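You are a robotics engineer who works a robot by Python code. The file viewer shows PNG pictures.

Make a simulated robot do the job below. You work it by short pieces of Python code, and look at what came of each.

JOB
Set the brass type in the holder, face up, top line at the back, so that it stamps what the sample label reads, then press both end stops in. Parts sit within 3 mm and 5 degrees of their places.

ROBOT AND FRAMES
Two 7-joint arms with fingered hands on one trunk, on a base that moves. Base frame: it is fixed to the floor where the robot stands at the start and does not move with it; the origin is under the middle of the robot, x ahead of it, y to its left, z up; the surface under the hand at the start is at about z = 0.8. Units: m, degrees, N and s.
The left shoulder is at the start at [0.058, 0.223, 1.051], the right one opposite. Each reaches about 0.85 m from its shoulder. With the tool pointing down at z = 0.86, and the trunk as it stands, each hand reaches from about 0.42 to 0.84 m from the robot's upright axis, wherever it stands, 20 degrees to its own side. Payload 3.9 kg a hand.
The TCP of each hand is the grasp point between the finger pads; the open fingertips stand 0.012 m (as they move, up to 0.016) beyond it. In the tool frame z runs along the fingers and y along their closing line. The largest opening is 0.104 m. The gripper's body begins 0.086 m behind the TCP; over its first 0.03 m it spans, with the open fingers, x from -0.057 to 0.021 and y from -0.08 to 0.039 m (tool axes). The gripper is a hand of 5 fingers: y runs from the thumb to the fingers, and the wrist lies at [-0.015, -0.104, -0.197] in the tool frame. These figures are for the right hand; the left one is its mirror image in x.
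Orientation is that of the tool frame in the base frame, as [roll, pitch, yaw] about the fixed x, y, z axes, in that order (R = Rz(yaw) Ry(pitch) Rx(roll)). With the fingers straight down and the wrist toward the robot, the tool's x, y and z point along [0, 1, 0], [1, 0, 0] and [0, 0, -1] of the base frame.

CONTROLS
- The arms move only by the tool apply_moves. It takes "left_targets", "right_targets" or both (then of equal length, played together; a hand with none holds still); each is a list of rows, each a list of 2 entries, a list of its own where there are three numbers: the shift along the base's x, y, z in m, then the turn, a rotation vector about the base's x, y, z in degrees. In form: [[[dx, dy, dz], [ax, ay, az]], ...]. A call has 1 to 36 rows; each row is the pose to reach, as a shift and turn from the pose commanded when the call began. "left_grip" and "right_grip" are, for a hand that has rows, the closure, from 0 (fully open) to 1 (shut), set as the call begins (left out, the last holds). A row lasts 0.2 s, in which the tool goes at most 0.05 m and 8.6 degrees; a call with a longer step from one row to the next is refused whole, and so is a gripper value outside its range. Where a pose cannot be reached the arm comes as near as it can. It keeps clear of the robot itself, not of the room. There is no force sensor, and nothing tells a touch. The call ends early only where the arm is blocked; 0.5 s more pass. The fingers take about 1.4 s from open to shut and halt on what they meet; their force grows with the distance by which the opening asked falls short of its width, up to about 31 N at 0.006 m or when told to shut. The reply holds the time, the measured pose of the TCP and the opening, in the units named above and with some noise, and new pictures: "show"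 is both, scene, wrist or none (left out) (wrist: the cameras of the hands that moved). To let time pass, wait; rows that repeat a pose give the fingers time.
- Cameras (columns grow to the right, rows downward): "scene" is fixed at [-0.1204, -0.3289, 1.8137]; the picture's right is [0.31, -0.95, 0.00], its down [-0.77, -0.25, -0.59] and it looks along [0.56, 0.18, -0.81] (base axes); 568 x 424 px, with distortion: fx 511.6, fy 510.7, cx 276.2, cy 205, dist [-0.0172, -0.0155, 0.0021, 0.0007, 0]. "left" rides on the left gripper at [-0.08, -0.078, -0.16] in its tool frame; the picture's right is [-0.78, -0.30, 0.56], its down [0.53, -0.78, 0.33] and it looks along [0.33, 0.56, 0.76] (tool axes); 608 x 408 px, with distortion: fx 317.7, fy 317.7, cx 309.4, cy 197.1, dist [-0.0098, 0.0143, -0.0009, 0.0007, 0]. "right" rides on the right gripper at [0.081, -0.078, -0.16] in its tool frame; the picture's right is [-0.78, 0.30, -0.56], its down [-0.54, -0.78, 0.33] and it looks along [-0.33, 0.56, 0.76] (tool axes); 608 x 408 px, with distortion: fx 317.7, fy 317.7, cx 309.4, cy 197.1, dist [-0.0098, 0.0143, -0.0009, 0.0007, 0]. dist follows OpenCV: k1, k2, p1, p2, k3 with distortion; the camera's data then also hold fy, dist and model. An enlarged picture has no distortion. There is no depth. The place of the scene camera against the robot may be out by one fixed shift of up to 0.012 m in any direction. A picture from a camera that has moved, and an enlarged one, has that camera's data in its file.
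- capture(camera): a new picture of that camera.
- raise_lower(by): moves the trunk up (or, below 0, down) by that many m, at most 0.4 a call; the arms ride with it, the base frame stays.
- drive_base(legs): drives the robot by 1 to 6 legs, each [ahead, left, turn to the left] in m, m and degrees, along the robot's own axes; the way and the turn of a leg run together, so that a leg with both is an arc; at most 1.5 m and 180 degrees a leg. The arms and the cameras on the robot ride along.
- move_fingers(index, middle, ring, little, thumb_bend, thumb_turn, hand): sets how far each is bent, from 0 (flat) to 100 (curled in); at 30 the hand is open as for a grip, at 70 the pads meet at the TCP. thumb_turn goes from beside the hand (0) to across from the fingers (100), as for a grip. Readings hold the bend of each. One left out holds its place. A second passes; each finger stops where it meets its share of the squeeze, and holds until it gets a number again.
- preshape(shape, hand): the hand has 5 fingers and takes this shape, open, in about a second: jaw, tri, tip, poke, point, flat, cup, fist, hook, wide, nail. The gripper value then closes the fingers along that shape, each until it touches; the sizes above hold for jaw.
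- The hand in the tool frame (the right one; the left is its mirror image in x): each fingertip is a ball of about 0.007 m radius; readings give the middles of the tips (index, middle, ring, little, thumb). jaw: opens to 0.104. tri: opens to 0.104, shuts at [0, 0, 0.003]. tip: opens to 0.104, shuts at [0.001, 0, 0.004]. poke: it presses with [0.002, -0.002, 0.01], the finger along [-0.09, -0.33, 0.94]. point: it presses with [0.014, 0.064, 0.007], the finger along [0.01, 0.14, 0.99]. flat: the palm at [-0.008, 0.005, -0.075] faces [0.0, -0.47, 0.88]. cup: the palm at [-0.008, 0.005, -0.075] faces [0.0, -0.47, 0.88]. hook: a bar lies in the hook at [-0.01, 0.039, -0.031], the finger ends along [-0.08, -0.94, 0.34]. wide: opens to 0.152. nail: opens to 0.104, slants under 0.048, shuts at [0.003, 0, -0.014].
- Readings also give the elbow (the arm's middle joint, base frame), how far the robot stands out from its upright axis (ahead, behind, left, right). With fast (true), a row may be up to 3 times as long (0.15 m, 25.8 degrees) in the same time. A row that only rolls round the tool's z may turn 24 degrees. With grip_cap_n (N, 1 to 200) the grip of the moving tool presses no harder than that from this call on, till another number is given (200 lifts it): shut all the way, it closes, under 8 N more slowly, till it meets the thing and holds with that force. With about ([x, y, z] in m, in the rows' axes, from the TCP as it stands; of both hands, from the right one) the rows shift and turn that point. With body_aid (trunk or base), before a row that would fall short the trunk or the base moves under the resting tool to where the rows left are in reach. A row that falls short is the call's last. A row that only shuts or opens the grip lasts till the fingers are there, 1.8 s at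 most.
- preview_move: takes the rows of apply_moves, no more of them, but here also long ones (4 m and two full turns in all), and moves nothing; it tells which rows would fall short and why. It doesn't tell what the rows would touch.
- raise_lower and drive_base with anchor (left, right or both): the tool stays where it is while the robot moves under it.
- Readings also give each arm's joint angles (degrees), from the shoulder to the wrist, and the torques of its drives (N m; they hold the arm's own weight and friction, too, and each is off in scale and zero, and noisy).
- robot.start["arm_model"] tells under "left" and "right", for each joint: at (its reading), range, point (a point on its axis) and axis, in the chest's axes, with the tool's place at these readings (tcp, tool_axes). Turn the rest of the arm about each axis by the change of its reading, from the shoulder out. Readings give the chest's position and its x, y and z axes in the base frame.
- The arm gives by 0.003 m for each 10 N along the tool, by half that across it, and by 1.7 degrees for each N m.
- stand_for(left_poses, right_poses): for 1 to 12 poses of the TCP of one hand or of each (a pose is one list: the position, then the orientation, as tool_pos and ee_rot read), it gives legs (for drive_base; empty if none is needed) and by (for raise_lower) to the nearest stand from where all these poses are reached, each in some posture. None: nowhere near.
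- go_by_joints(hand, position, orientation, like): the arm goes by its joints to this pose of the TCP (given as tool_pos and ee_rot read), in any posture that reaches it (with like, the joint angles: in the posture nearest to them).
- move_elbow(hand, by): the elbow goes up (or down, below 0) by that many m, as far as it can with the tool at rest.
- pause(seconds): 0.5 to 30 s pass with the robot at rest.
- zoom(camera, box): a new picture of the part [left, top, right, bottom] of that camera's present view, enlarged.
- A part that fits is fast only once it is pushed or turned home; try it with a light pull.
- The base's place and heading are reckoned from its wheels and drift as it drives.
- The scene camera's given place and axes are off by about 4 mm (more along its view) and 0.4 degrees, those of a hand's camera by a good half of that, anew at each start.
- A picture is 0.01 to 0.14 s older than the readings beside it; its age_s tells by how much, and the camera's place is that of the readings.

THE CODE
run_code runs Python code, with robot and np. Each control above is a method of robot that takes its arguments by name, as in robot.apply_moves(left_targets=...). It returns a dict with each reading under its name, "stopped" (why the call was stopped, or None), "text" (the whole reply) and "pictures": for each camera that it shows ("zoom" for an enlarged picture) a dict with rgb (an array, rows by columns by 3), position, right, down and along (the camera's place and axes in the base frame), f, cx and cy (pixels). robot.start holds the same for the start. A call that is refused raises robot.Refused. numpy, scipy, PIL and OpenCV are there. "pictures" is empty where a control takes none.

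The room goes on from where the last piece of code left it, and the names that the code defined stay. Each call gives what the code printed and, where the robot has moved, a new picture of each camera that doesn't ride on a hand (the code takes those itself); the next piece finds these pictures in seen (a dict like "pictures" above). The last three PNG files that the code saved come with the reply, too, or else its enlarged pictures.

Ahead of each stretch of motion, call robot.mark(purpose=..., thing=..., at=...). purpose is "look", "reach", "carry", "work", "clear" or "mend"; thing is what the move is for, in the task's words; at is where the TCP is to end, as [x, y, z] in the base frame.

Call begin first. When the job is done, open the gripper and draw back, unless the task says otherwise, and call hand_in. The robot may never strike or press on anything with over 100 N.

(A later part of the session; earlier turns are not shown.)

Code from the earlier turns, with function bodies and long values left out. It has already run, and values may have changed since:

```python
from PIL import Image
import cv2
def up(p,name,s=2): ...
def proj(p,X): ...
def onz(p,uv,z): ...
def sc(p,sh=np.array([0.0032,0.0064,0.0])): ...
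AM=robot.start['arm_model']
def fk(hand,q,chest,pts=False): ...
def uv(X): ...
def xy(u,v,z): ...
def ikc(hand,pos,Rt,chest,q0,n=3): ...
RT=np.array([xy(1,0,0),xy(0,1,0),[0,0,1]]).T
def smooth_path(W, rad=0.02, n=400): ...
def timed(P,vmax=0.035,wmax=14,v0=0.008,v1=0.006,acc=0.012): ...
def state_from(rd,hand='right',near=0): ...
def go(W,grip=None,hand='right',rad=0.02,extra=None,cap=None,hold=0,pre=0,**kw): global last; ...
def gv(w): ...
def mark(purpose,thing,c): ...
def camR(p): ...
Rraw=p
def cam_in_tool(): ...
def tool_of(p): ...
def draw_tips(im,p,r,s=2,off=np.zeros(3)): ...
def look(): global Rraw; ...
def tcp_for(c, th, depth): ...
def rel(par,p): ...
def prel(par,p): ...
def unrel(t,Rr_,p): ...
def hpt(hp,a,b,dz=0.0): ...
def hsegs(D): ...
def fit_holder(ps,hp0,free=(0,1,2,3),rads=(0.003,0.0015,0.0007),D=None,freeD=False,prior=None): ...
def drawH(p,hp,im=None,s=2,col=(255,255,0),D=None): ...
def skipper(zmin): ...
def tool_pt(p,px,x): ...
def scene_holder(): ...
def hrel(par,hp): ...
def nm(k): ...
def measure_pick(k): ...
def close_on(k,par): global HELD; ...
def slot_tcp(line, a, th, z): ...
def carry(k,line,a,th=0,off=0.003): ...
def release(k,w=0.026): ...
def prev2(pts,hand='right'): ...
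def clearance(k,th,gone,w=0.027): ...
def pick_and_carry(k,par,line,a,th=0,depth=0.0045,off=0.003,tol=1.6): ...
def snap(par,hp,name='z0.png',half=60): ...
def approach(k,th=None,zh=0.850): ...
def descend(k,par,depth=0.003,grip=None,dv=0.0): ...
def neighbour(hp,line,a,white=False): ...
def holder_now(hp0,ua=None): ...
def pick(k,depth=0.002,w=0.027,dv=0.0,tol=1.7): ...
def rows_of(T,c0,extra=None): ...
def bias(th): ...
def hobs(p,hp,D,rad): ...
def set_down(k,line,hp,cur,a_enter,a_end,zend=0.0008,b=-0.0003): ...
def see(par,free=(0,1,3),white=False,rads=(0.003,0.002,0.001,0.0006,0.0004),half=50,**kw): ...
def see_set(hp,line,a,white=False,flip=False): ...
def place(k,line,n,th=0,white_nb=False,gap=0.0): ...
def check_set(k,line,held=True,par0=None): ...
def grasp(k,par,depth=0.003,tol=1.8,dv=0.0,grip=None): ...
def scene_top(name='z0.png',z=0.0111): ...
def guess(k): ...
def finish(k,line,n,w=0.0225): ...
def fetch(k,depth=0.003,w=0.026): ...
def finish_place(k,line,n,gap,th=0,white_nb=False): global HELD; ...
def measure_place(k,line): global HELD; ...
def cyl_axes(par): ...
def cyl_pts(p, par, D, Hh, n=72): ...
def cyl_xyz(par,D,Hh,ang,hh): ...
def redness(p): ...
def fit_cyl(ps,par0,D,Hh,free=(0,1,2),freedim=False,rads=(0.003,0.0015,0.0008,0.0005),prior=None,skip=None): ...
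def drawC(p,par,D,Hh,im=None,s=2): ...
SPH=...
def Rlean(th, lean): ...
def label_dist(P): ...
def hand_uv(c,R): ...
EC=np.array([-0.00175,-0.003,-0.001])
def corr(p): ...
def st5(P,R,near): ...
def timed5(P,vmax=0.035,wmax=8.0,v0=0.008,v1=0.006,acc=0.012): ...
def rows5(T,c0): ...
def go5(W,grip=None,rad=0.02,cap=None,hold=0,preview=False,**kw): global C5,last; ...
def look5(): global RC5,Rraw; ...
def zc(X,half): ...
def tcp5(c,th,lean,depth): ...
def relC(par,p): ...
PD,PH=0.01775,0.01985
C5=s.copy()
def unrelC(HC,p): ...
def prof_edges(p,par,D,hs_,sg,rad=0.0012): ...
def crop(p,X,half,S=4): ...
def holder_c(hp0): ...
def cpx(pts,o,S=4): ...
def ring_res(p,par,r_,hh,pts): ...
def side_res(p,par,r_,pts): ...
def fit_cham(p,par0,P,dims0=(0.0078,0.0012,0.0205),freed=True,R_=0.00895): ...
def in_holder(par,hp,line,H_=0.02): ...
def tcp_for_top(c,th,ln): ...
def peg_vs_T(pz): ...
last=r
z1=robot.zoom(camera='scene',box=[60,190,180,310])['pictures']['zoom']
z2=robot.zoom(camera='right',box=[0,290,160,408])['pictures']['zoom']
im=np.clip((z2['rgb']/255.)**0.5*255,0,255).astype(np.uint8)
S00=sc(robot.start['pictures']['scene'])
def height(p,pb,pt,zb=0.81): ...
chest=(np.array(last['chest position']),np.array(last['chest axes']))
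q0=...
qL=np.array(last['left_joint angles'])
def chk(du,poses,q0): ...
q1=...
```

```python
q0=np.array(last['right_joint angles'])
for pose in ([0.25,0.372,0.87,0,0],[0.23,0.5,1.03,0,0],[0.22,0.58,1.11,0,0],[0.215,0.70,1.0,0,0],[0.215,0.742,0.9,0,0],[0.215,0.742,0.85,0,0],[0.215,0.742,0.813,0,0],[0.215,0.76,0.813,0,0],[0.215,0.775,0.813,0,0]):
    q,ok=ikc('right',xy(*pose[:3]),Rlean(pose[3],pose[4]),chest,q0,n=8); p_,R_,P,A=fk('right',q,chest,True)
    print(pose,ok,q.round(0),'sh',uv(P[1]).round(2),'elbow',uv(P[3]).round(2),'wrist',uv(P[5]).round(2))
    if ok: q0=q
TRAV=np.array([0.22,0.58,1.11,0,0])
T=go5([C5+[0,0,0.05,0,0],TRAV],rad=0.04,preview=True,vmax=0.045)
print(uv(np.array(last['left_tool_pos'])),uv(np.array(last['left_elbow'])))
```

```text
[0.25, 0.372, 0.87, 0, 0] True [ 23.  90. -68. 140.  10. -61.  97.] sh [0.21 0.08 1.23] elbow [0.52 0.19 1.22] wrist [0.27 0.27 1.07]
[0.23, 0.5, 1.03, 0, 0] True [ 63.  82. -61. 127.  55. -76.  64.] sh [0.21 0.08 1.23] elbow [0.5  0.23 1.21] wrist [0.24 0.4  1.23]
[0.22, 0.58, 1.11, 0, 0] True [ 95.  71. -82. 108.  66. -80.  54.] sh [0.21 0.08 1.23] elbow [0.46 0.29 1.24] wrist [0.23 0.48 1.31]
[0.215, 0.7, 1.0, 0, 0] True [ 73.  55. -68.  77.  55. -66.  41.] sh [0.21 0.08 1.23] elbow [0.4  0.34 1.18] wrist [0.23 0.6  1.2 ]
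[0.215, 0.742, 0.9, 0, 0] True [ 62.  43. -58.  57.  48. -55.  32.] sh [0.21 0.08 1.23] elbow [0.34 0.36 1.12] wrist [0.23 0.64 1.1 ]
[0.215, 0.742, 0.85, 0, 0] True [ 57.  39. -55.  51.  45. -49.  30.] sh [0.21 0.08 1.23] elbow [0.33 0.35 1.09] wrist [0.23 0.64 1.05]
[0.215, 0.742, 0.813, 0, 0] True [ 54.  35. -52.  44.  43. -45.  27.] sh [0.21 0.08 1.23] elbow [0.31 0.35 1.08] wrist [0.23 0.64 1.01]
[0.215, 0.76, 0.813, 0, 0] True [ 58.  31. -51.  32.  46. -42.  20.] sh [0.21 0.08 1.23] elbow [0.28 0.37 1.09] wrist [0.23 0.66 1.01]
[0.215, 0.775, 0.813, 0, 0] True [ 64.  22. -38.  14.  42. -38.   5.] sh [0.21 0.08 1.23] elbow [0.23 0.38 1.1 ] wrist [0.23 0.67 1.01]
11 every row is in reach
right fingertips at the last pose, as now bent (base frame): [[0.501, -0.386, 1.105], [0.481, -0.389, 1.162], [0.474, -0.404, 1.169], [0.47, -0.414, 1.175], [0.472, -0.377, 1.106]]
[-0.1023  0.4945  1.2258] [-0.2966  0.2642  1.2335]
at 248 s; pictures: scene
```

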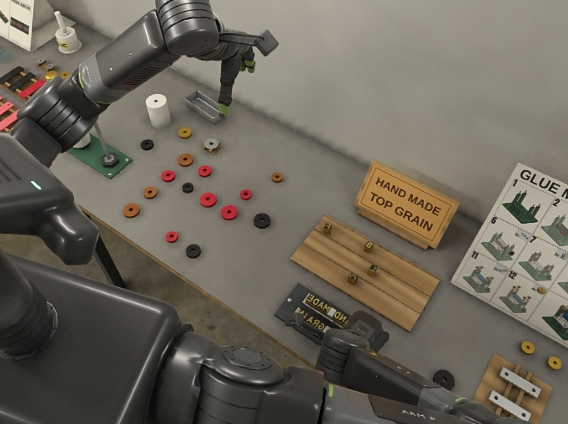

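```python
mark('clear','end stop (front line)',TRAV)
r=go5([C5+[0,0,0.05,0,0],TRAV],grip=gv(0.032),cap=200,rad=0.04,vmax=0.045,v0=0.006,v1=0.015)
print(uv(np.array(r['right_elbow'])),r['right_joint angles'],r['stands out'],r['chest position'])
s=look5(); up(Rraw,'z1.png'); Rtrav0=RC5
hs1,zs=scene_top('z0.png'); Sraw=robot.capture(camera='scene')['pictures']['scene']; Sbefore=Sraw; up(Sraw,'z2.png')
```

```text
t 250.6 rows 11 stop None at [ 0.2177  0.5794  1.1085  0.     -0.    ] err [-2.3 -0.6 -1.5  0.  -0. ] w 0.0328 tips [-0.0008, 0.0232, 0.0044] [0.0003, -0.0241, 0.0027]
[0.4602 0.2929 1.2199] [79.3, 69.6, -62.3, 109.7, 61.6, -85.9, 53.1] [0.578, 0.332, 0.281, 0.605] [-0.0207, -0.0084, 1.2356]
cam state [ 0.2177  0.5806  1.1092 -0.0094  0.0301] vs cmd [-2.34  0.58 -0.81 -0.01  0.03] pitch -0.19
[0.1235 0.4085 0.823  0.0955] (282, 282)
at 251 s; pictures: scene, z1.png, z0.png, z2.png
```

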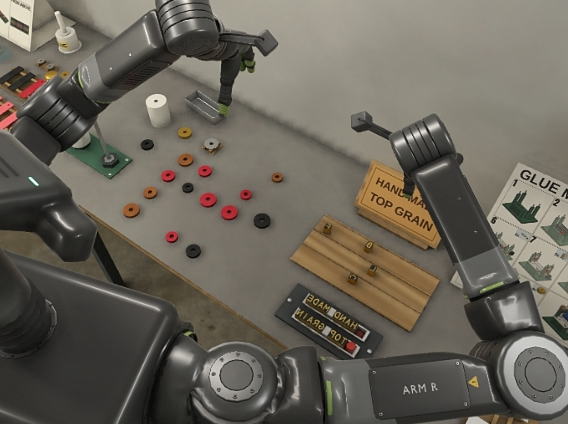

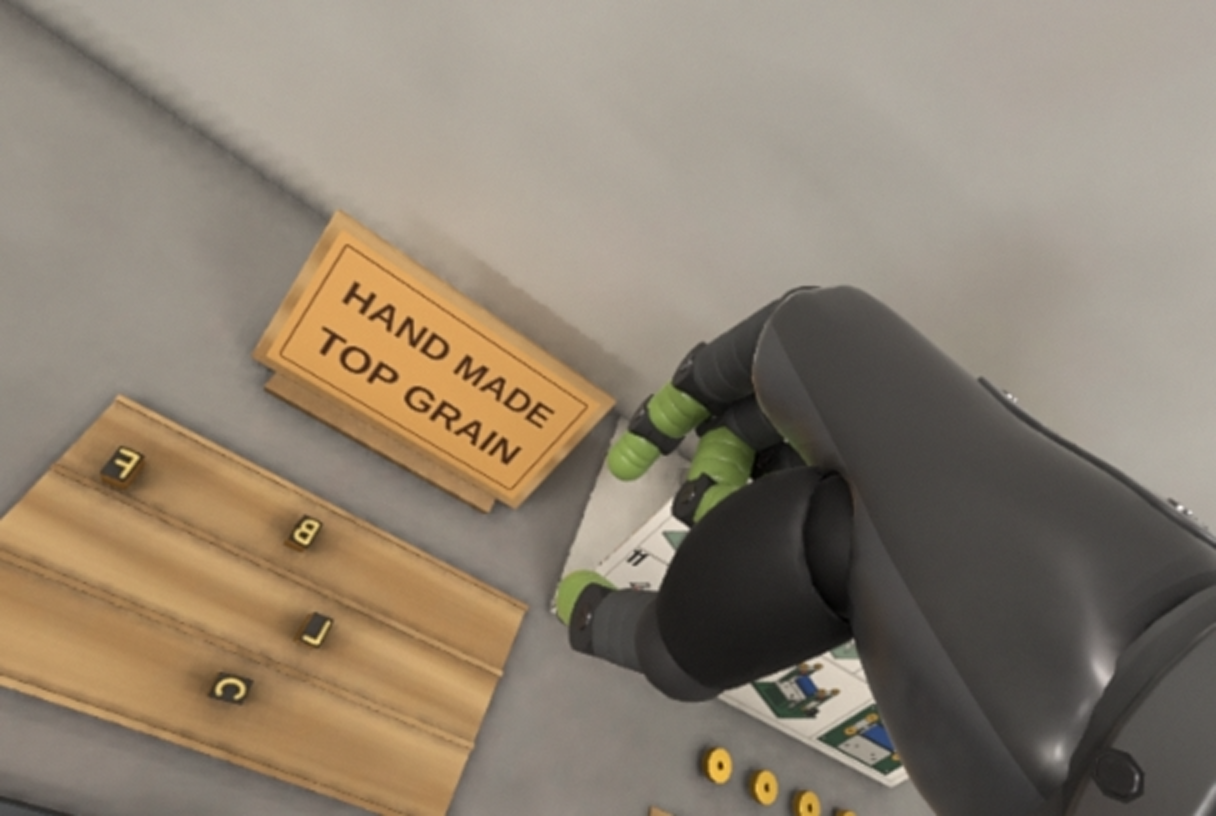

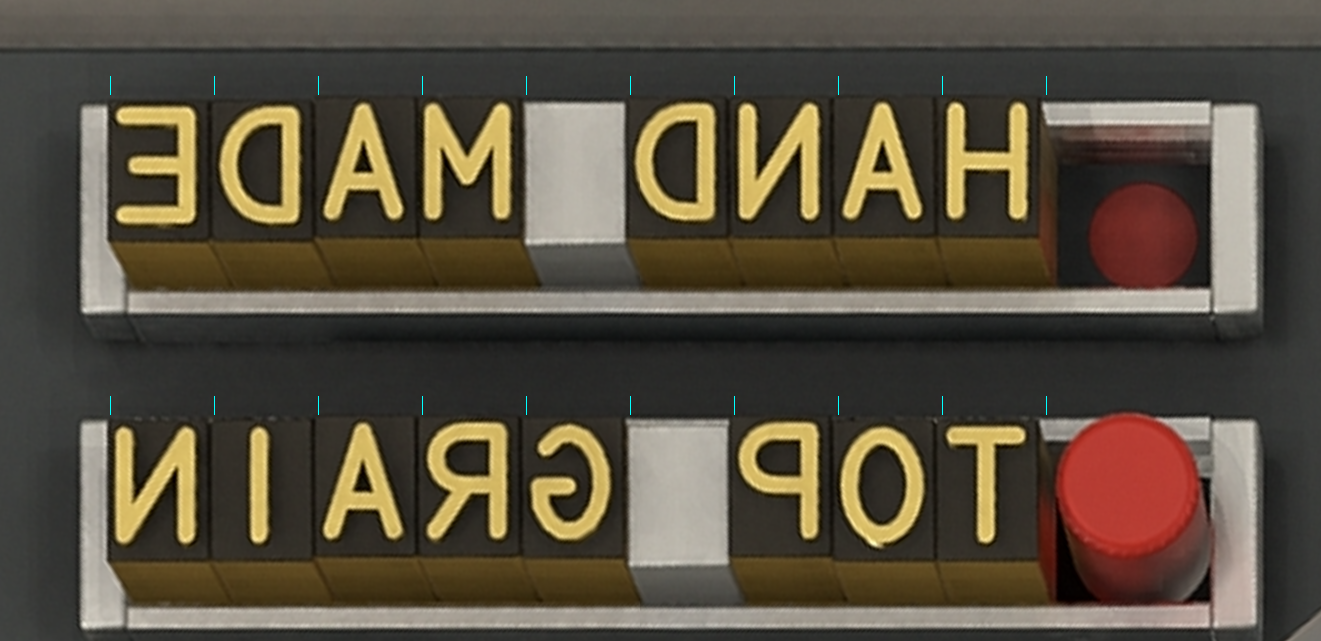

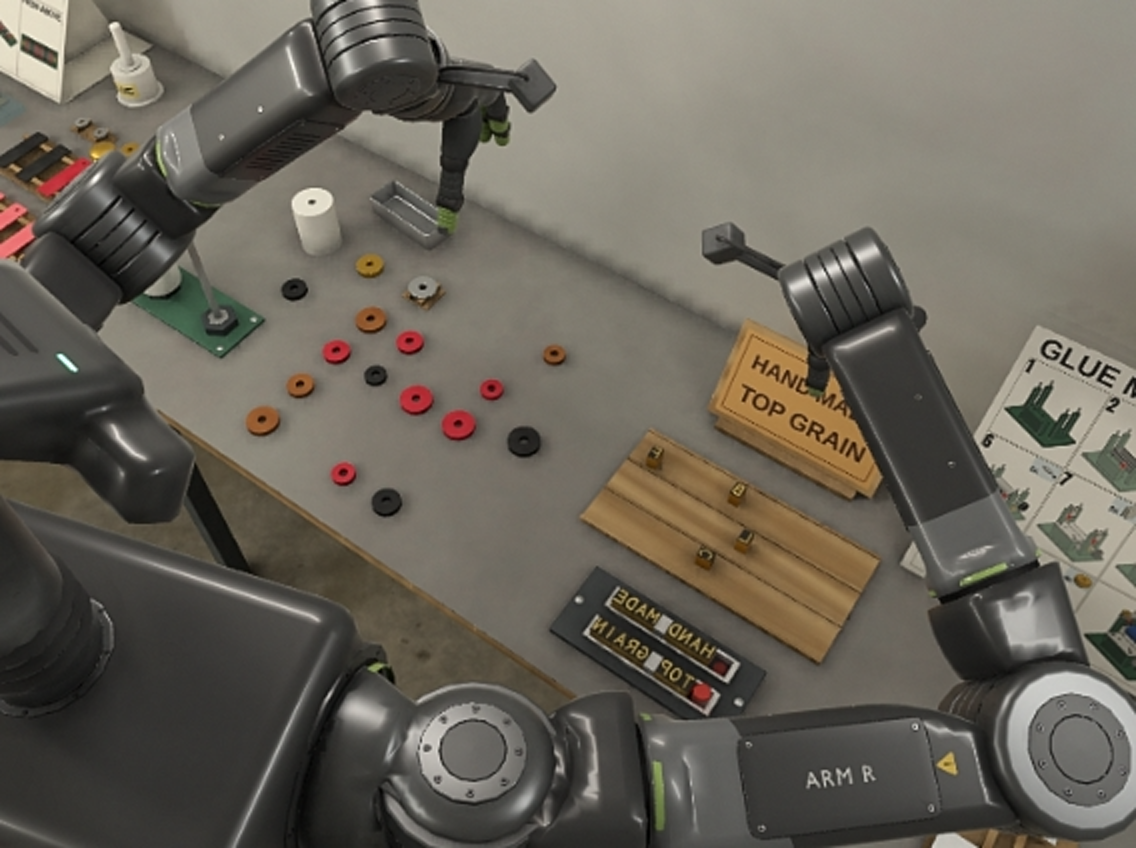

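```python
leg=xy(-1.05,0.015,0)
robot.mark(purpose='reach',thing='end stop (back line)',at=[float(x) for x in xy(0.22-1.05,0.595,1.11)])
r=robot.drive_base(legs=[[float(leg[0]),float(leg[1]),0.0]]); last=r
print(r['text'])
Sraw=r['pictures']['scene']; print(Sraw['position'])
s=look5(); up(Rraw,'z1.png'); up(Sraw,'z0.png')
```

```text
time_s: 256.5
left_tool_pos: [0.8205, 0.9725, 1.2262]
left_ee_rot: [179.9, -0.2, 91.4]
left_width: 0.1037
left_shape: jaw
left_bend: [30.0, 30.0, 30.0, 30.0, 30.0, 97.0]
left_fingertips: [[-0.0057, 0.0578, 0.0033], [0.0105, 0.0598, 0.0039], [0.0291, 0.0602, 0.0003], [0.0433, 0.0575, -0.0189], [0.0004, -0.0589, 0.0015]]
left_joint angles: [88.5, 0.1, -50.4, 86.1, 41.9, -116.3, 59.5]
left_joint torques: [17.43, -0.17, 4.53, 3.3, -0.7, 0.29, -0.07]
left_elbow: [0.6501, 1.2261, 1.2348]
right_tool_pos: [0.8136, 0.6402, 1.1092]
right_ee_rot: [-179.7, 0.1, 74.0]
right_width: 0.0328
right_shape: tip
right_bend: [57.0, 93.0, 95.0, 96.0, 57.0, 100.0]
right_fingertips: [[-0.0008, 0.0232, 0.0044], [-0.008, -0.0045, -0.0483], [-0.0247, -0.0069, -0.0548], [-0.0361, -0.0092, -0.0629], [0.0003, -0.0241, 0.0027]]
right_joint angles: [79.4, 69.6, -62.3, 110.3, 61.4, -86.3, 53.5]
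right_joint torques: [11.31, 2.07, 6.46, 0.02, -0.52, 0.7, -0.28]
right_elbow: [0.473, 0.4893, 1.2185]
trunk travel left (down, up): [-0.349, 0.043]
robot x, y, heading: [0.3193, 1.0071, 1.3]
stands out: [0.579, 0.331, 0.28, 0.606]
chest position: [0.2983, 0.9989, 1.2347]
chest axes: [[0.9996, 0.0245, -0.015], [-0.0244, 0.9997, 0.0074], [0.0152, -0.0071, 0.9999]]
[-0.1204 -0.3289  1.8137]
cam state [-0.854   0.5866  1.1084  1.4079 -0.0154] vs cmd [-1074.       6.6     -1.56     1.41    -0.02] pitch -0.11
at 256 s; pictures: scene, z1.png, z0.png
```

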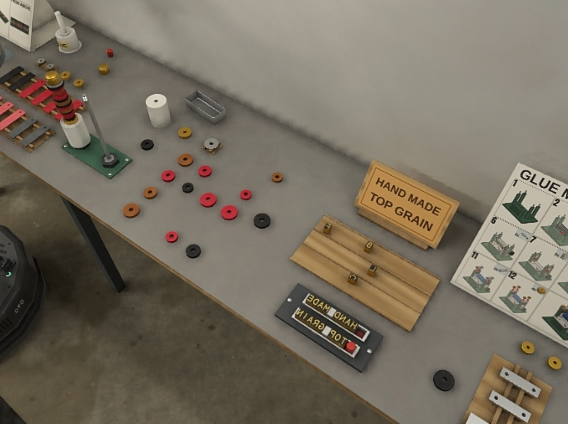

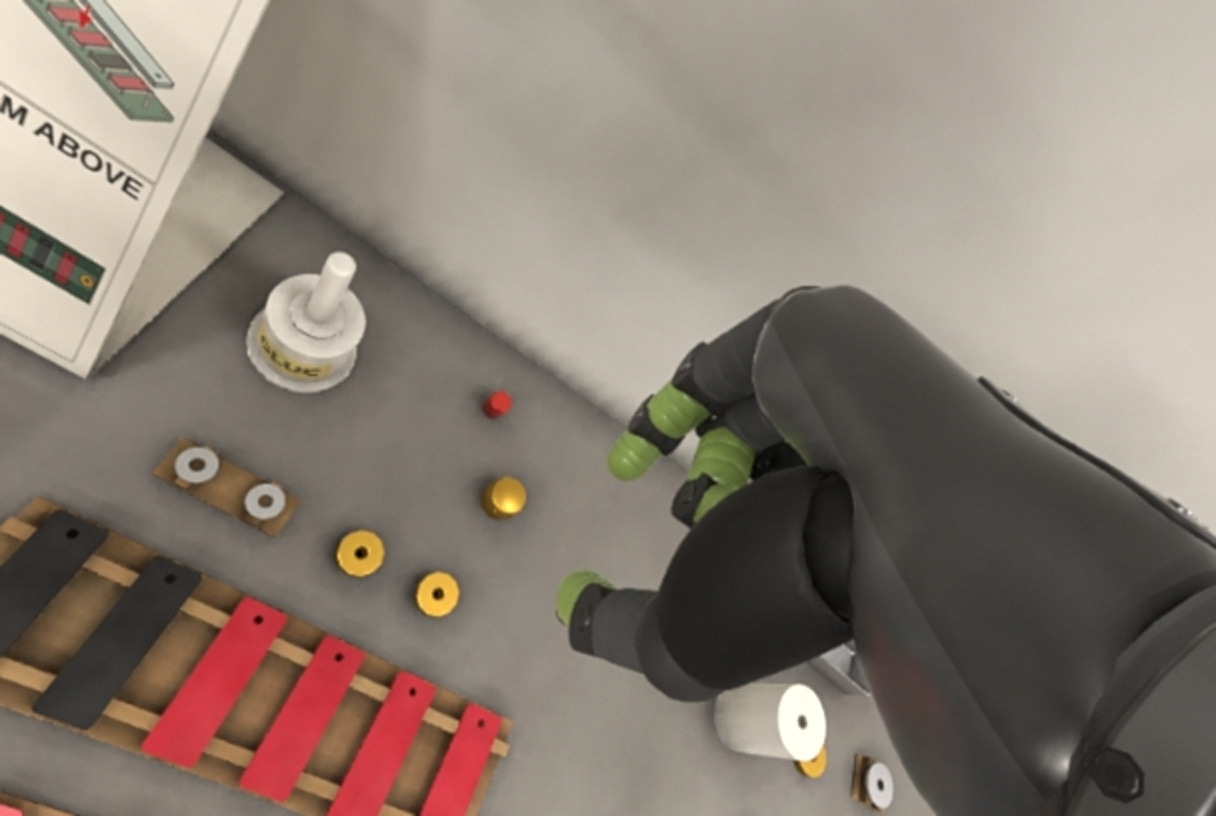

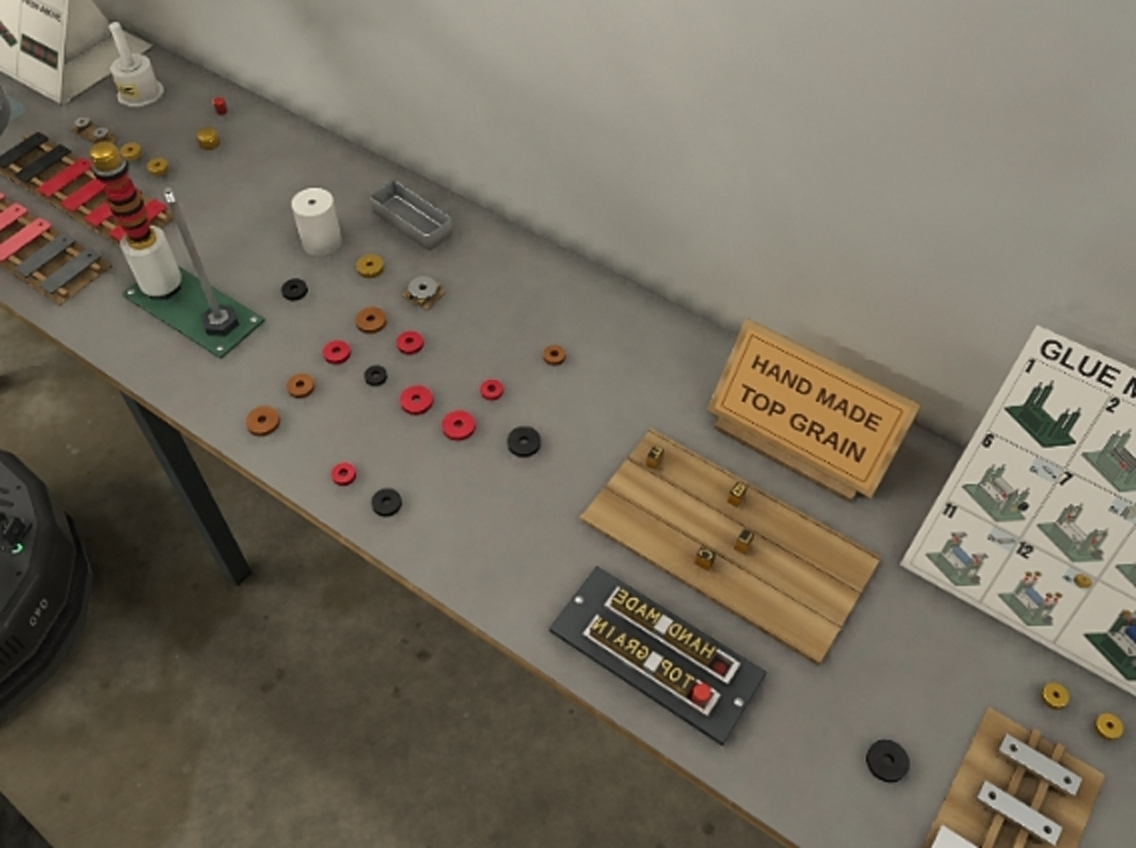

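```python
C5=s.copy(); C5[:3]+=np.array([0.0015,0,0.001]); C5[4]=0
X=onz(RC5,(250,201),0.8215); print(uv(X))
pz=zc(X,50)
par,dim,q=fit_cyl([pz],np.r_[uv(X)[:2],0.8208,0,0],PD,PH,free=(0,1),rads=(0.004,0.002,0.001)); print(par,q)
par2,dim2,q2=fit_cyl([pz],par,PD,PH,free=(0,1),freedim=True,rads=(0.001,0.001)); print(par2,dim2,q2)
Image.fromarray(drawC(pz,par,PD,PH)).save('z0.png'); pzFar=pz; PAR2=par.copy()
print('wall',uv(onz(RC5,(200,140),0.8)),uv(onz(RC5,(300,203),0.8)))
print('cap',uv(onz(RC5,(253,247),0.82)),'brush',uv(onz(RC5,(170,132),0.926)),'roll',uv(onz(RC5,(401,361),0.87)))
S1=sc(Sraw); print('scene: peg',uv(onz(S1,(110,50.5),0.8215)),'roll',uv(onz(S1,(156,101),0.87)),'wall',uv(onz(S1,(120,42),0.8)))
print(uv(np.array(last['right_elbow'])))
```

```text
[-0.8404  0.7627  0.8215]
[-0.8395  0.7644  0.8208  0.      0.    ] (59, 78)
[-0.8396  0.7641  0.8208  0.      0.    ] [0.0179 0.0185] (76, 79)
wall [-0.9575  0.8183  0.8   ] [-0.751   0.8305  0.8   ]
cap [-0.8016  0.6989  0.82  ] brush [-0.982   0.7207  0.926 ] roll [-0.5081  0.6427  0.87  ]
scene: peg [-0.8354  0.7569  0.8215] roll [-0.5162  0.6381  0.87  ] wall [-0.8666  0.8228  0.8   ]
[-0.6084  0.305   1.2185]
at 256 s; pictures: z0.png
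```

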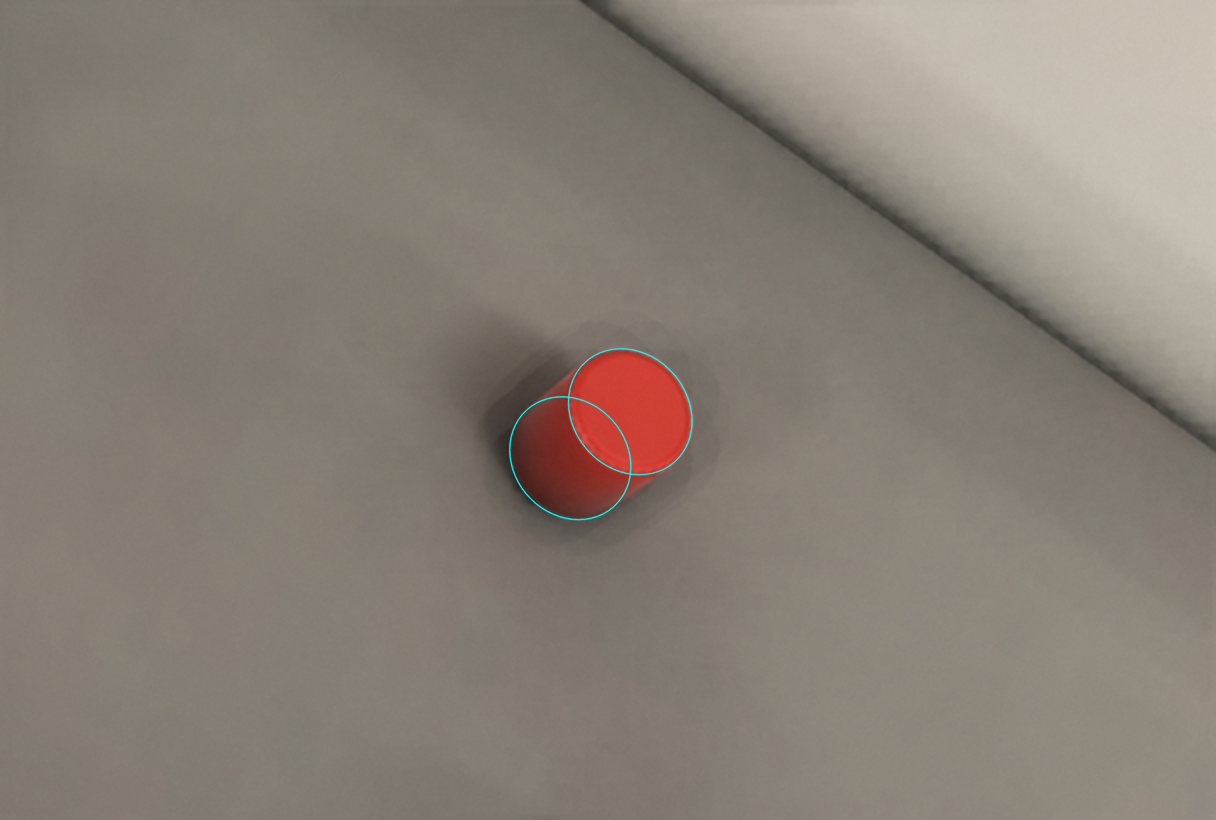

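```python
print(np.array(SPH).round(3))
for th in (0,-10,-20,-30):
    S=np.array(SPH); P=(RT.T@Rlean(th,0)@S[:,:3].T).T; print(th,(P[:,1]+S[:,3]).max().round(4))
GR=tcp5([-0.8395,0.7644,0.8218],0,0,0.0055); print(GR)
H1=GR+[0,-0.004,0.045,0,0]
T=go5([np.r_[H1[0],H1[1]-0.03,0.97,0,0],H1,GR],rad=0.06,preview=True,vmax=0.045)
```

```text
[[ 0.     0.02   0.004  0.008]
 [ 0.     0.028 -0.009  0.008]
 [ 0.001  0.034 -0.02   0.009]
 [ 0.002  0.04  -0.03   0.009]
 [ 0.003  0.036 -0.052  0.011]
 [ 0.005  0.03  -0.075  0.012]
 [-0.011  0.024 -0.028  0.009]
 [-0.01   0.002 -0.03   0.009]
 [-0.011  0.027 -0.054  0.011]
 [-0.011  0.028 -0.08   0.012]
 [-0.027  0.022 -0.034  0.009]
 [-0.026  0.002 -0.038  0.009]
 [-0.028  0.025 -0.06   0.011]
 [-0.028  0.026 -0.085  0.012]
 [-0.042  0.018 -0.046  0.009]
 [-0.039  0.    -0.05   0.009]
 [-0.044  0.02  -0.07   0.011]
 [-0.045  0.02  -0.092  0.013]
 [ 0.    -0.021  0.003  0.008]
 [ 0.    -0.032 -0.017  0.01 ]
 [ 0.    -0.038 -0.034  0.012]
 [ 0.    -0.042 -0.05   0.014]
 [ 0.    -0.045 -0.075  0.022]
 [-0.047  0.029 -0.096  0.01 ]
 [-0.047 -0.02  -0.096  0.01 ]
 [-0.047 -0.07  -0.106  0.01 ]
 [ 0.011  0.029 -0.096  0.01 ]
 [ 0.011 -0.07  -0.106  0.01 ]
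 [-0.015 -0.071 -0.153  0.042]
 [-0.015 -0.104 -0.197  0.052]
 [ 0.081 -0.078 -0.16   0.03 ]]
0 0.049
-10 0.0487
-20 0.0473
-30 0.0446
[-0.8391  0.7641  0.8198  0.      0.    ]
11 every row is in reach
right fingertips at the last pose, as now bent (base frame): [[1.001, 0.567, 0.814], [0.973, 0.567, 0.866], [0.965, 0.552, 0.873], [0.959, 0.542, 0.88], [0.956, 0.581, 0.815]]
at 256 s; pictures: scene
```

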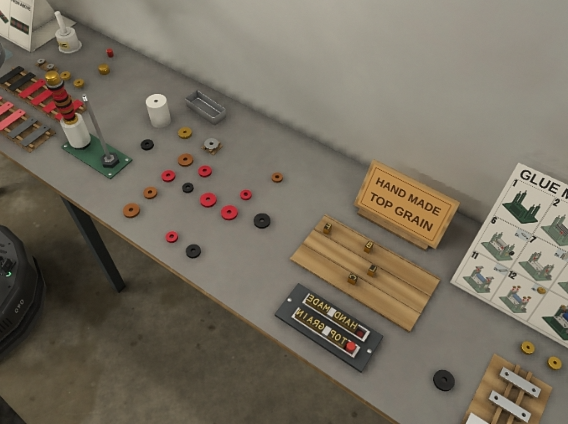

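```python
H1=GR+[0,-0.008,0.040,0,0]
mark('reach','end stop (back line)',GR)
r=go5([np.r_[H1[0],H1[1]-0.012,1.02,0,0],H1],grip=gv(0.029),rad=0.08,vmax=0.042,v0=0.012,v1=0.008)
print(uv(np.array(r['right_elbow'])),r['right_joint angles'])
s=look5(); up(Rraw,'z1.png')
pz=zc(xy(*PAR2[:3])-[0,0,0.008],55)
par,dim,q=fit_cyl([pz],PAR2,PD,PH,free=(0,1),rads=(0.005,0.003,0.0015,0.0008)); print(par,q)
parb,dim,q=fit_cyl([pz],par,PD,PH,free=(0,1,2),rads=(0.001,0.0008)); print(parb,q)
parc,dim,q=fit_cyl([pz,pzFar],par,PD,PH,free=(0,1,2),rads=(0.003,0.0015,0.001)); print(parc,q)
Image.fromarray(drawC(pz,par,PD,PH)).save('z0.png'); pzH=pz
```

```text
t 259.0 rows 11 stop None at [-0.8422  0.755   0.8576  0.1     0.    ] err [-3.1 -1.1 -2.2  0.1  0. ] w 0.028 tips [0.0003, 0.0215, 0.0041] [0.0002, -0.0228, 0.0032]
[-0.7238  0.3665  1.1242] [62.2, 43.2, -67.1, 52.2, 51.4, -47.4, 34.9]
cam state [-0.8415  0.7565  0.8581  0.0253  0.0633] vs cmd [-2.43  0.42 -1.67  0.03  0.06] pitch -0.26
[-0.8377  0.7644  0.8208  0.      0.    ] (58, 69)
[-0.8376  0.7645  0.8206  0.      0.    ] (59, 70)
[-0.8404  0.762   0.8259  0.      0.    ] (98, 132)
at 259 s; pictures: scene, z1.png, z0.png
```

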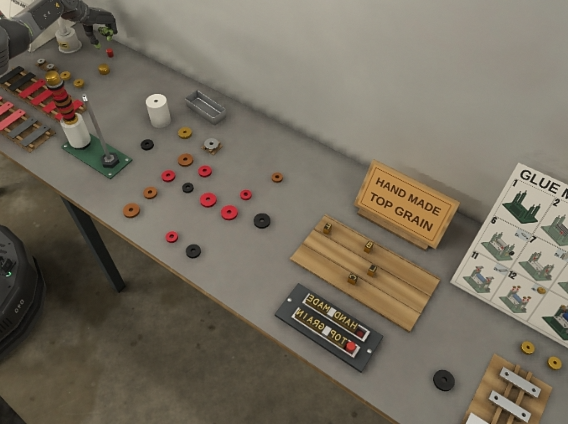

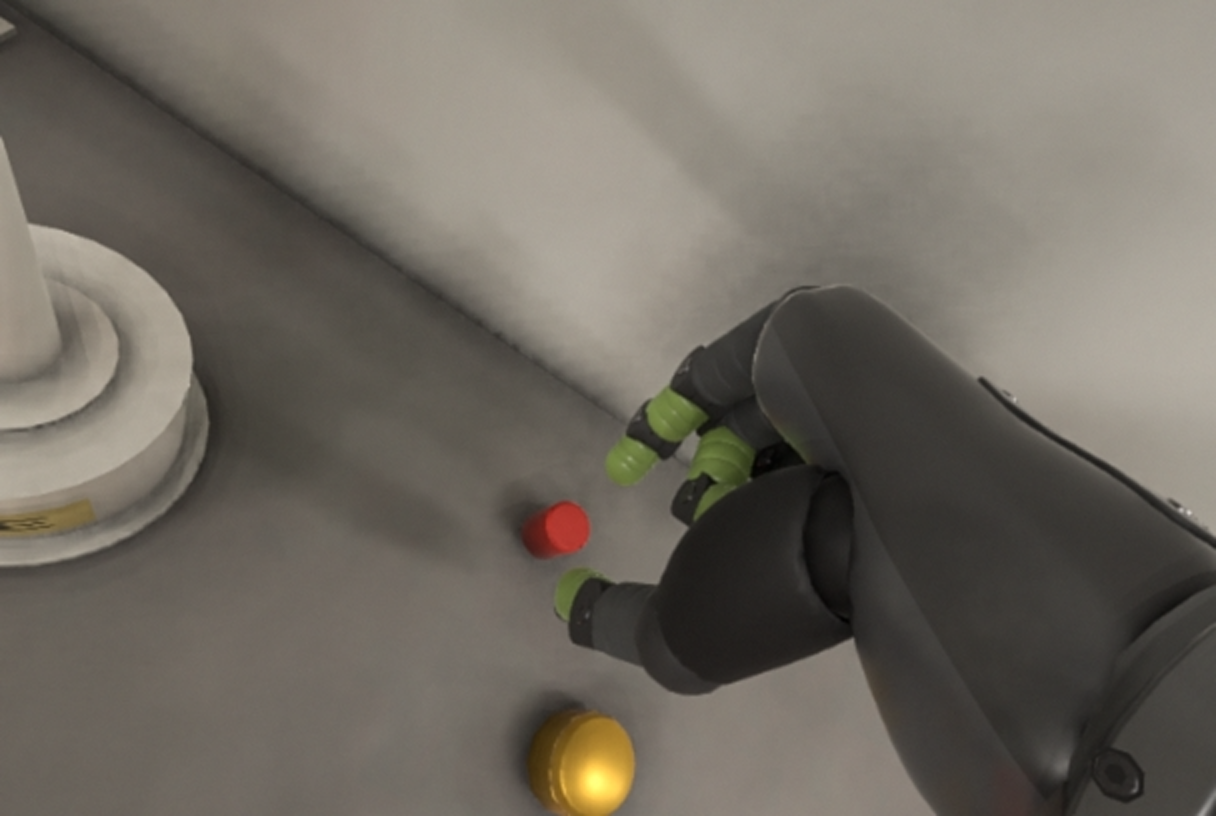

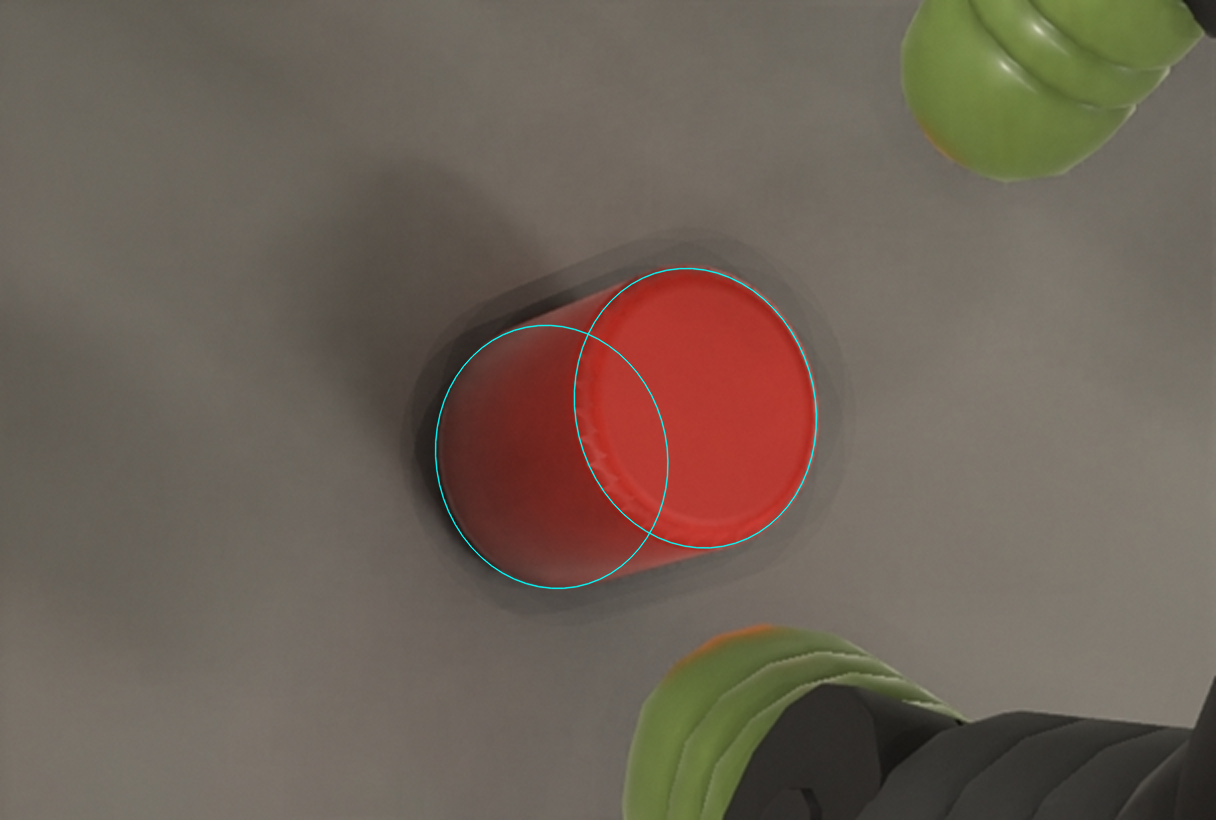

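```python
print('wall',uv(onz(RC5,(250,168),0.8)),uv(onz(RC5,(305,207),0.8)))
C5=s.copy(); PAR2=par.copy()
GR=tcp5([PAR2[0],PAR2[1],0.8216],0,0,0.0055); print(GR)
r=go5([GR+[0,-0.0005,0.018,0,0],GR],rad=0.01,vmax=0.014,v0=0.008,v1=0.004)
s=look5()
pz=zc(xy(*PAR2[:3])-[0,0,0.008],55)
par,dim,q=fit_cyl([pz],PAR2,PD,PH,free=(0,1),rads=(0.003,0.0015,0.0008)); print(par,q, relC(par,RC5))
parb,dim,q=fit_cyl([pz],par,PD,PH,free=(0,1,2),rads=(0.001,0.0008)); print(parb,q, relC(parb,RC5))
Image.fromarray(drawC(pz,par,PD,PH)).save('z0.png'); pzG=pz; up(Rraw,'z1.png')
```

```text
wall [-0.8874  0.8295  0.8   ] [-0.8292  0.828   0.8   ]
[-0.8373  0.7641  0.8196  0.      0.    ]
t 260.3 rows 4 stop None at [-0.8369  0.7631  0.8189  0.1     0.    ] err [ 0.4 -1.1 -0.7  0.1  0. ] w 0.028 tips [0.0003, 0.0215, 0.0041] [0.0002, -0.0228, 0.0032]
cam state [-0.8372  0.7641  0.8204  0.0886 -0.0492] vs cmd [ 0.07  0.02  0.76  0.09 -0.05] pitch -0.35
[-0.838   0.7644  0.8208  0.      0.    ] (47, 61) (array([ 0.0008,  0.0003, -0.0004]), array([ 0.0009, -0.006 , -1.    ]))
[-0.8376  0.7647  0.8201  0.      0.    ] (47, 63) (array([0.0004, 0.0006, 0.0002]), array([ 0.0009, -0.006 , -1.    ]))
at 260 s; pictures: scene, z0.png, z1.png
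```

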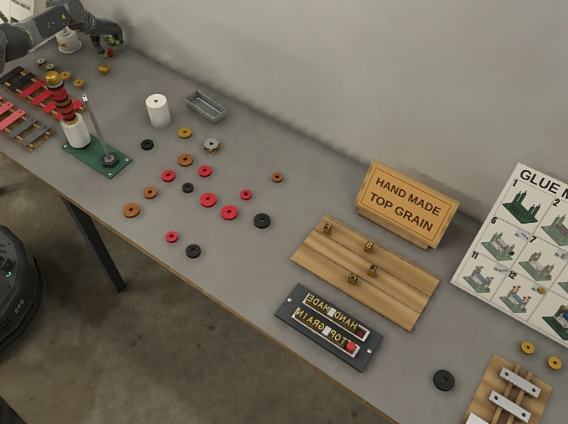

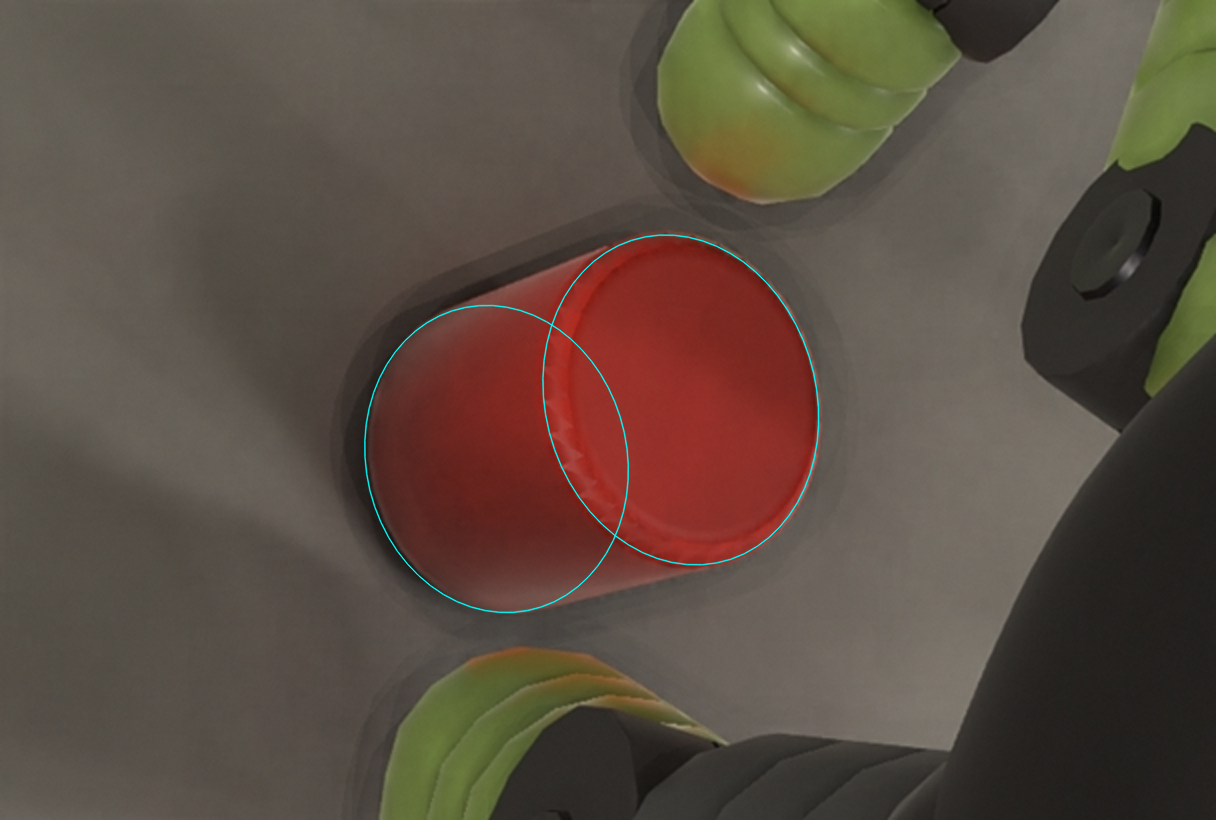

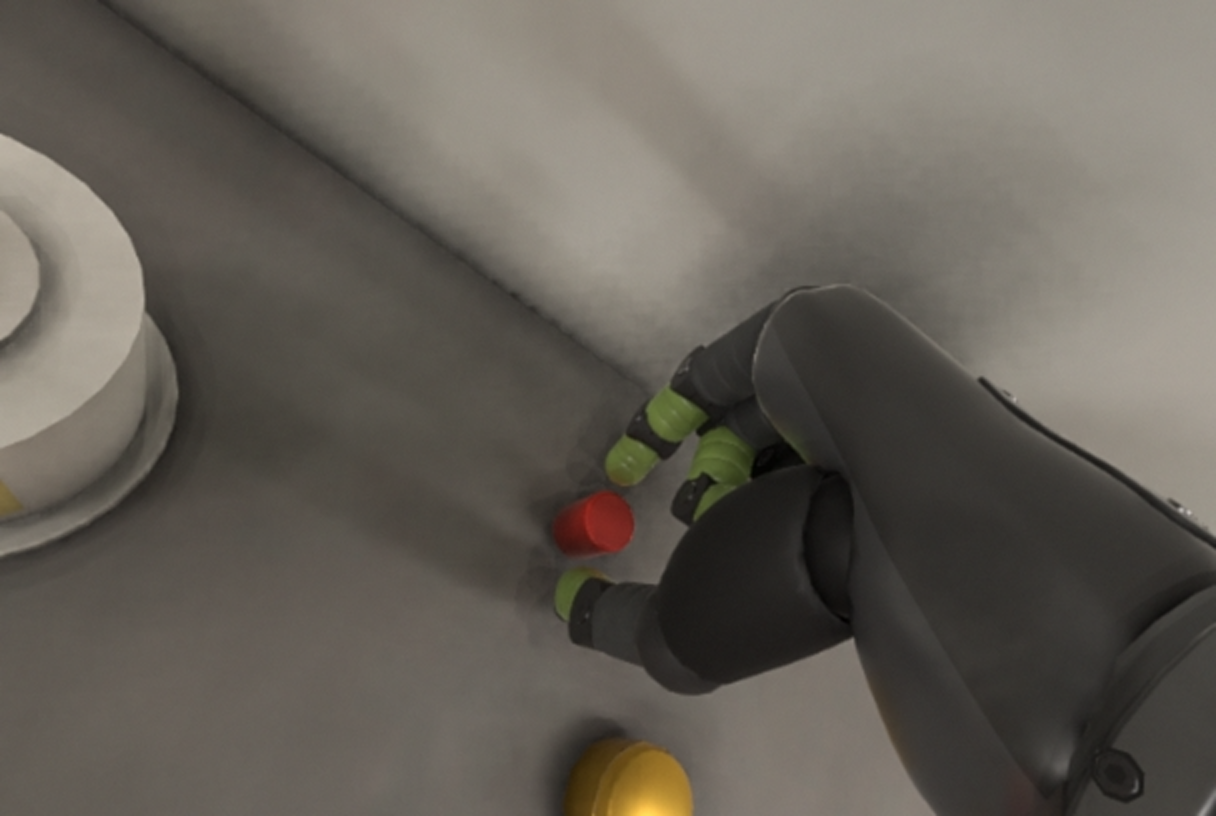

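```python
r=go5([C5+[-0.0002,0,-0.0014,0,0]],grip=1.0,cap=10,hold=2)
s=look5()
pz=zc(xy(*PAR2[:3])-[0,0,0.008],55)
par,dim,q=fit_cyl([pz],PAR2,PD,PH,free=(0,1),rads=(0.003,0.0015,0.0008)); print(par,q, relC(par,RC5))
parb,dim,q=fit_cyl([pz],par,PD,PH,free=(0,1,2),rads=(0.001,0.0008)); print(parb,q, relC(parb,RC5))
Image.fromarray(drawC(pz,par,PD,PH)).save('z0.png'); pzG2=pz; HC2=relC(par,RC5)
```

```text
t 261.3 rows 3 stop None at [-0.8378  0.7631  0.8185 -0.0007  0.1   ] err [-0.3 -1.1  0.3 -0.   0.1] w 0.0145 tips [0.001, 0.0144, 0.0044] [-0.0002, -0.0138, 0.0031]
cam state [-0.8367  0.764   0.8186  0.0697  0.0115] vs cmd [ 0.84 -0.16  0.37  0.07  0.01] pitch -0.33
[-0.8375  0.7655  0.8208  0.      0.    ] (47, 56) (array([ 0.0009,  0.0015, -0.0022]), array([-0.0002, -0.0058, -1.    ]))
[-0.8371  0.7658  0.8201  0.      0.    ] (46, 57) (array([ 0.0005,  0.0018, -0.0016]), array([-0.0002, -0.0058, -1.    ]))
at 261 s; pictures: scene, z0.png
```

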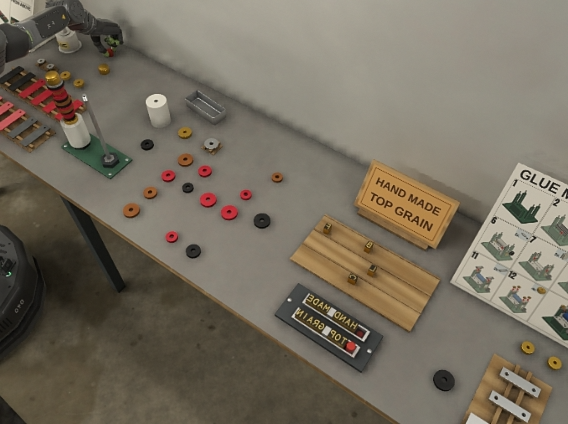

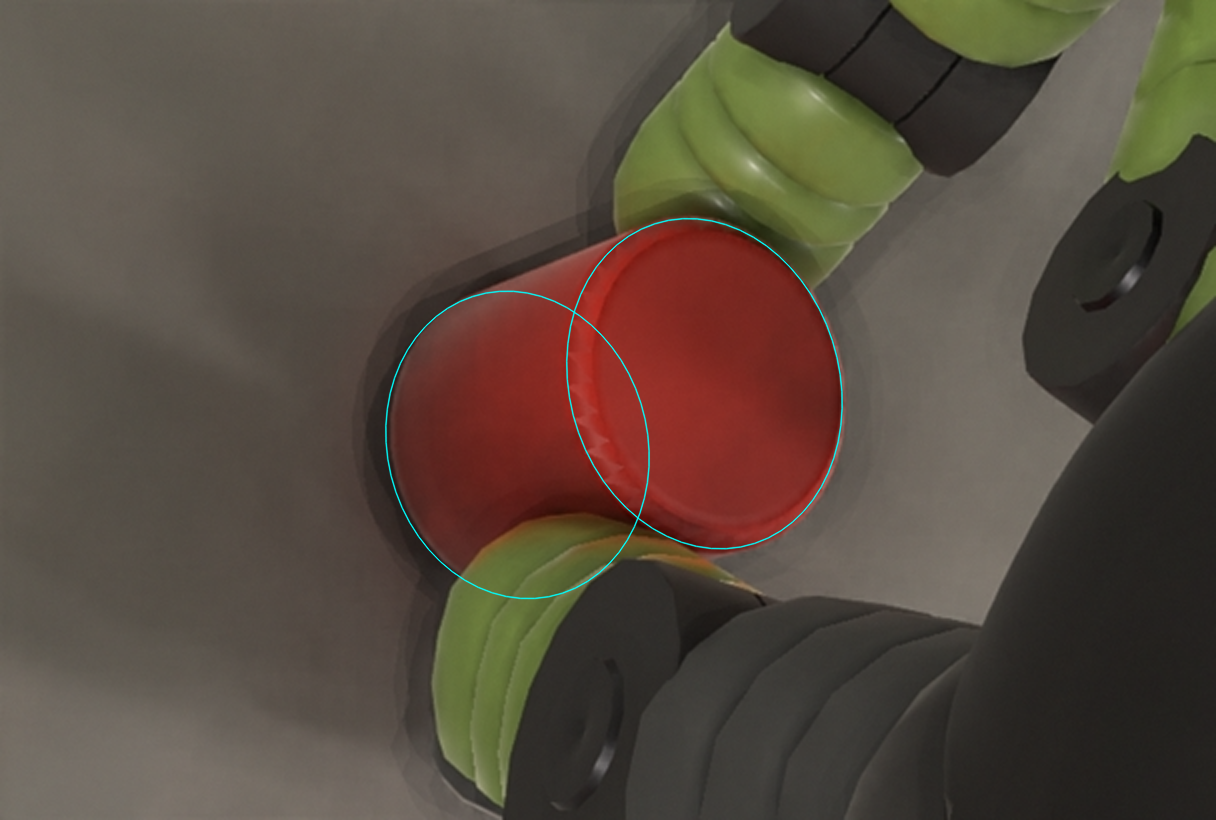

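```python
TR2=np.array([-0.845,0.60,1.13,0,0])
mark('carry','end stop (back line)',TR2)
r=go5([C5+[0,-0.002,0.04,0,0],np.r_[-0.84,0.745,1.03,0,0],TR2],rad=0.08,vmax=0.042,v0=0.006,v1=0.012,acc=0.010)
print(uv(np.array(r['right_elbow'])),r['right_joint angles'],r['robot x, y, heading'])
s=look5()
p0=unrelC(HC2,RC5)
pz=zc(xy(*p0[:3])-[0,0,0.008],55)
par,dim,q=fit_cyl([pz],p0,PD,PH,free=(0,1),rads=(0.003,0.0015,0.0008)); print(par,q, relC(par,RC5))
Image.fromarray(drawC(pz,par,PD,PH)).save('z0.png'); up(Rraw,'z1.png')
```

```text
t 264.4 rows 13 stop None at [-0.8426  0.5988  1.1299 -0.1     0.    ] err [ 2.4 -1.2 -0.1 -0.1  0. ] w 0.0147 tips [0.0009, 0.014, 0.004] [0.0006, -0.0139, 0.0028]
[-0.609   0.3099  1.2241] [80.7, 68.3, -59.9, 106.4, 62.0, -88.8, 50.8] [0.3193, 1.0071, 1.3]
cam state [-0.8415  0.5981  1.1314 -0.0212  0.0309] vs cmd [ 3.48 -1.93  1.36 -0.02  0.03] pitch -0.06
[-0.8429  0.5999  1.1336  0.2712 -0.0195] (64, 67) (array([ 0.0014,  0.0019, -0.0022]), array([-0.0002, -0.0058, -1.    ]))
at 264 s; pictures: scene, z0.png, z1.png
```

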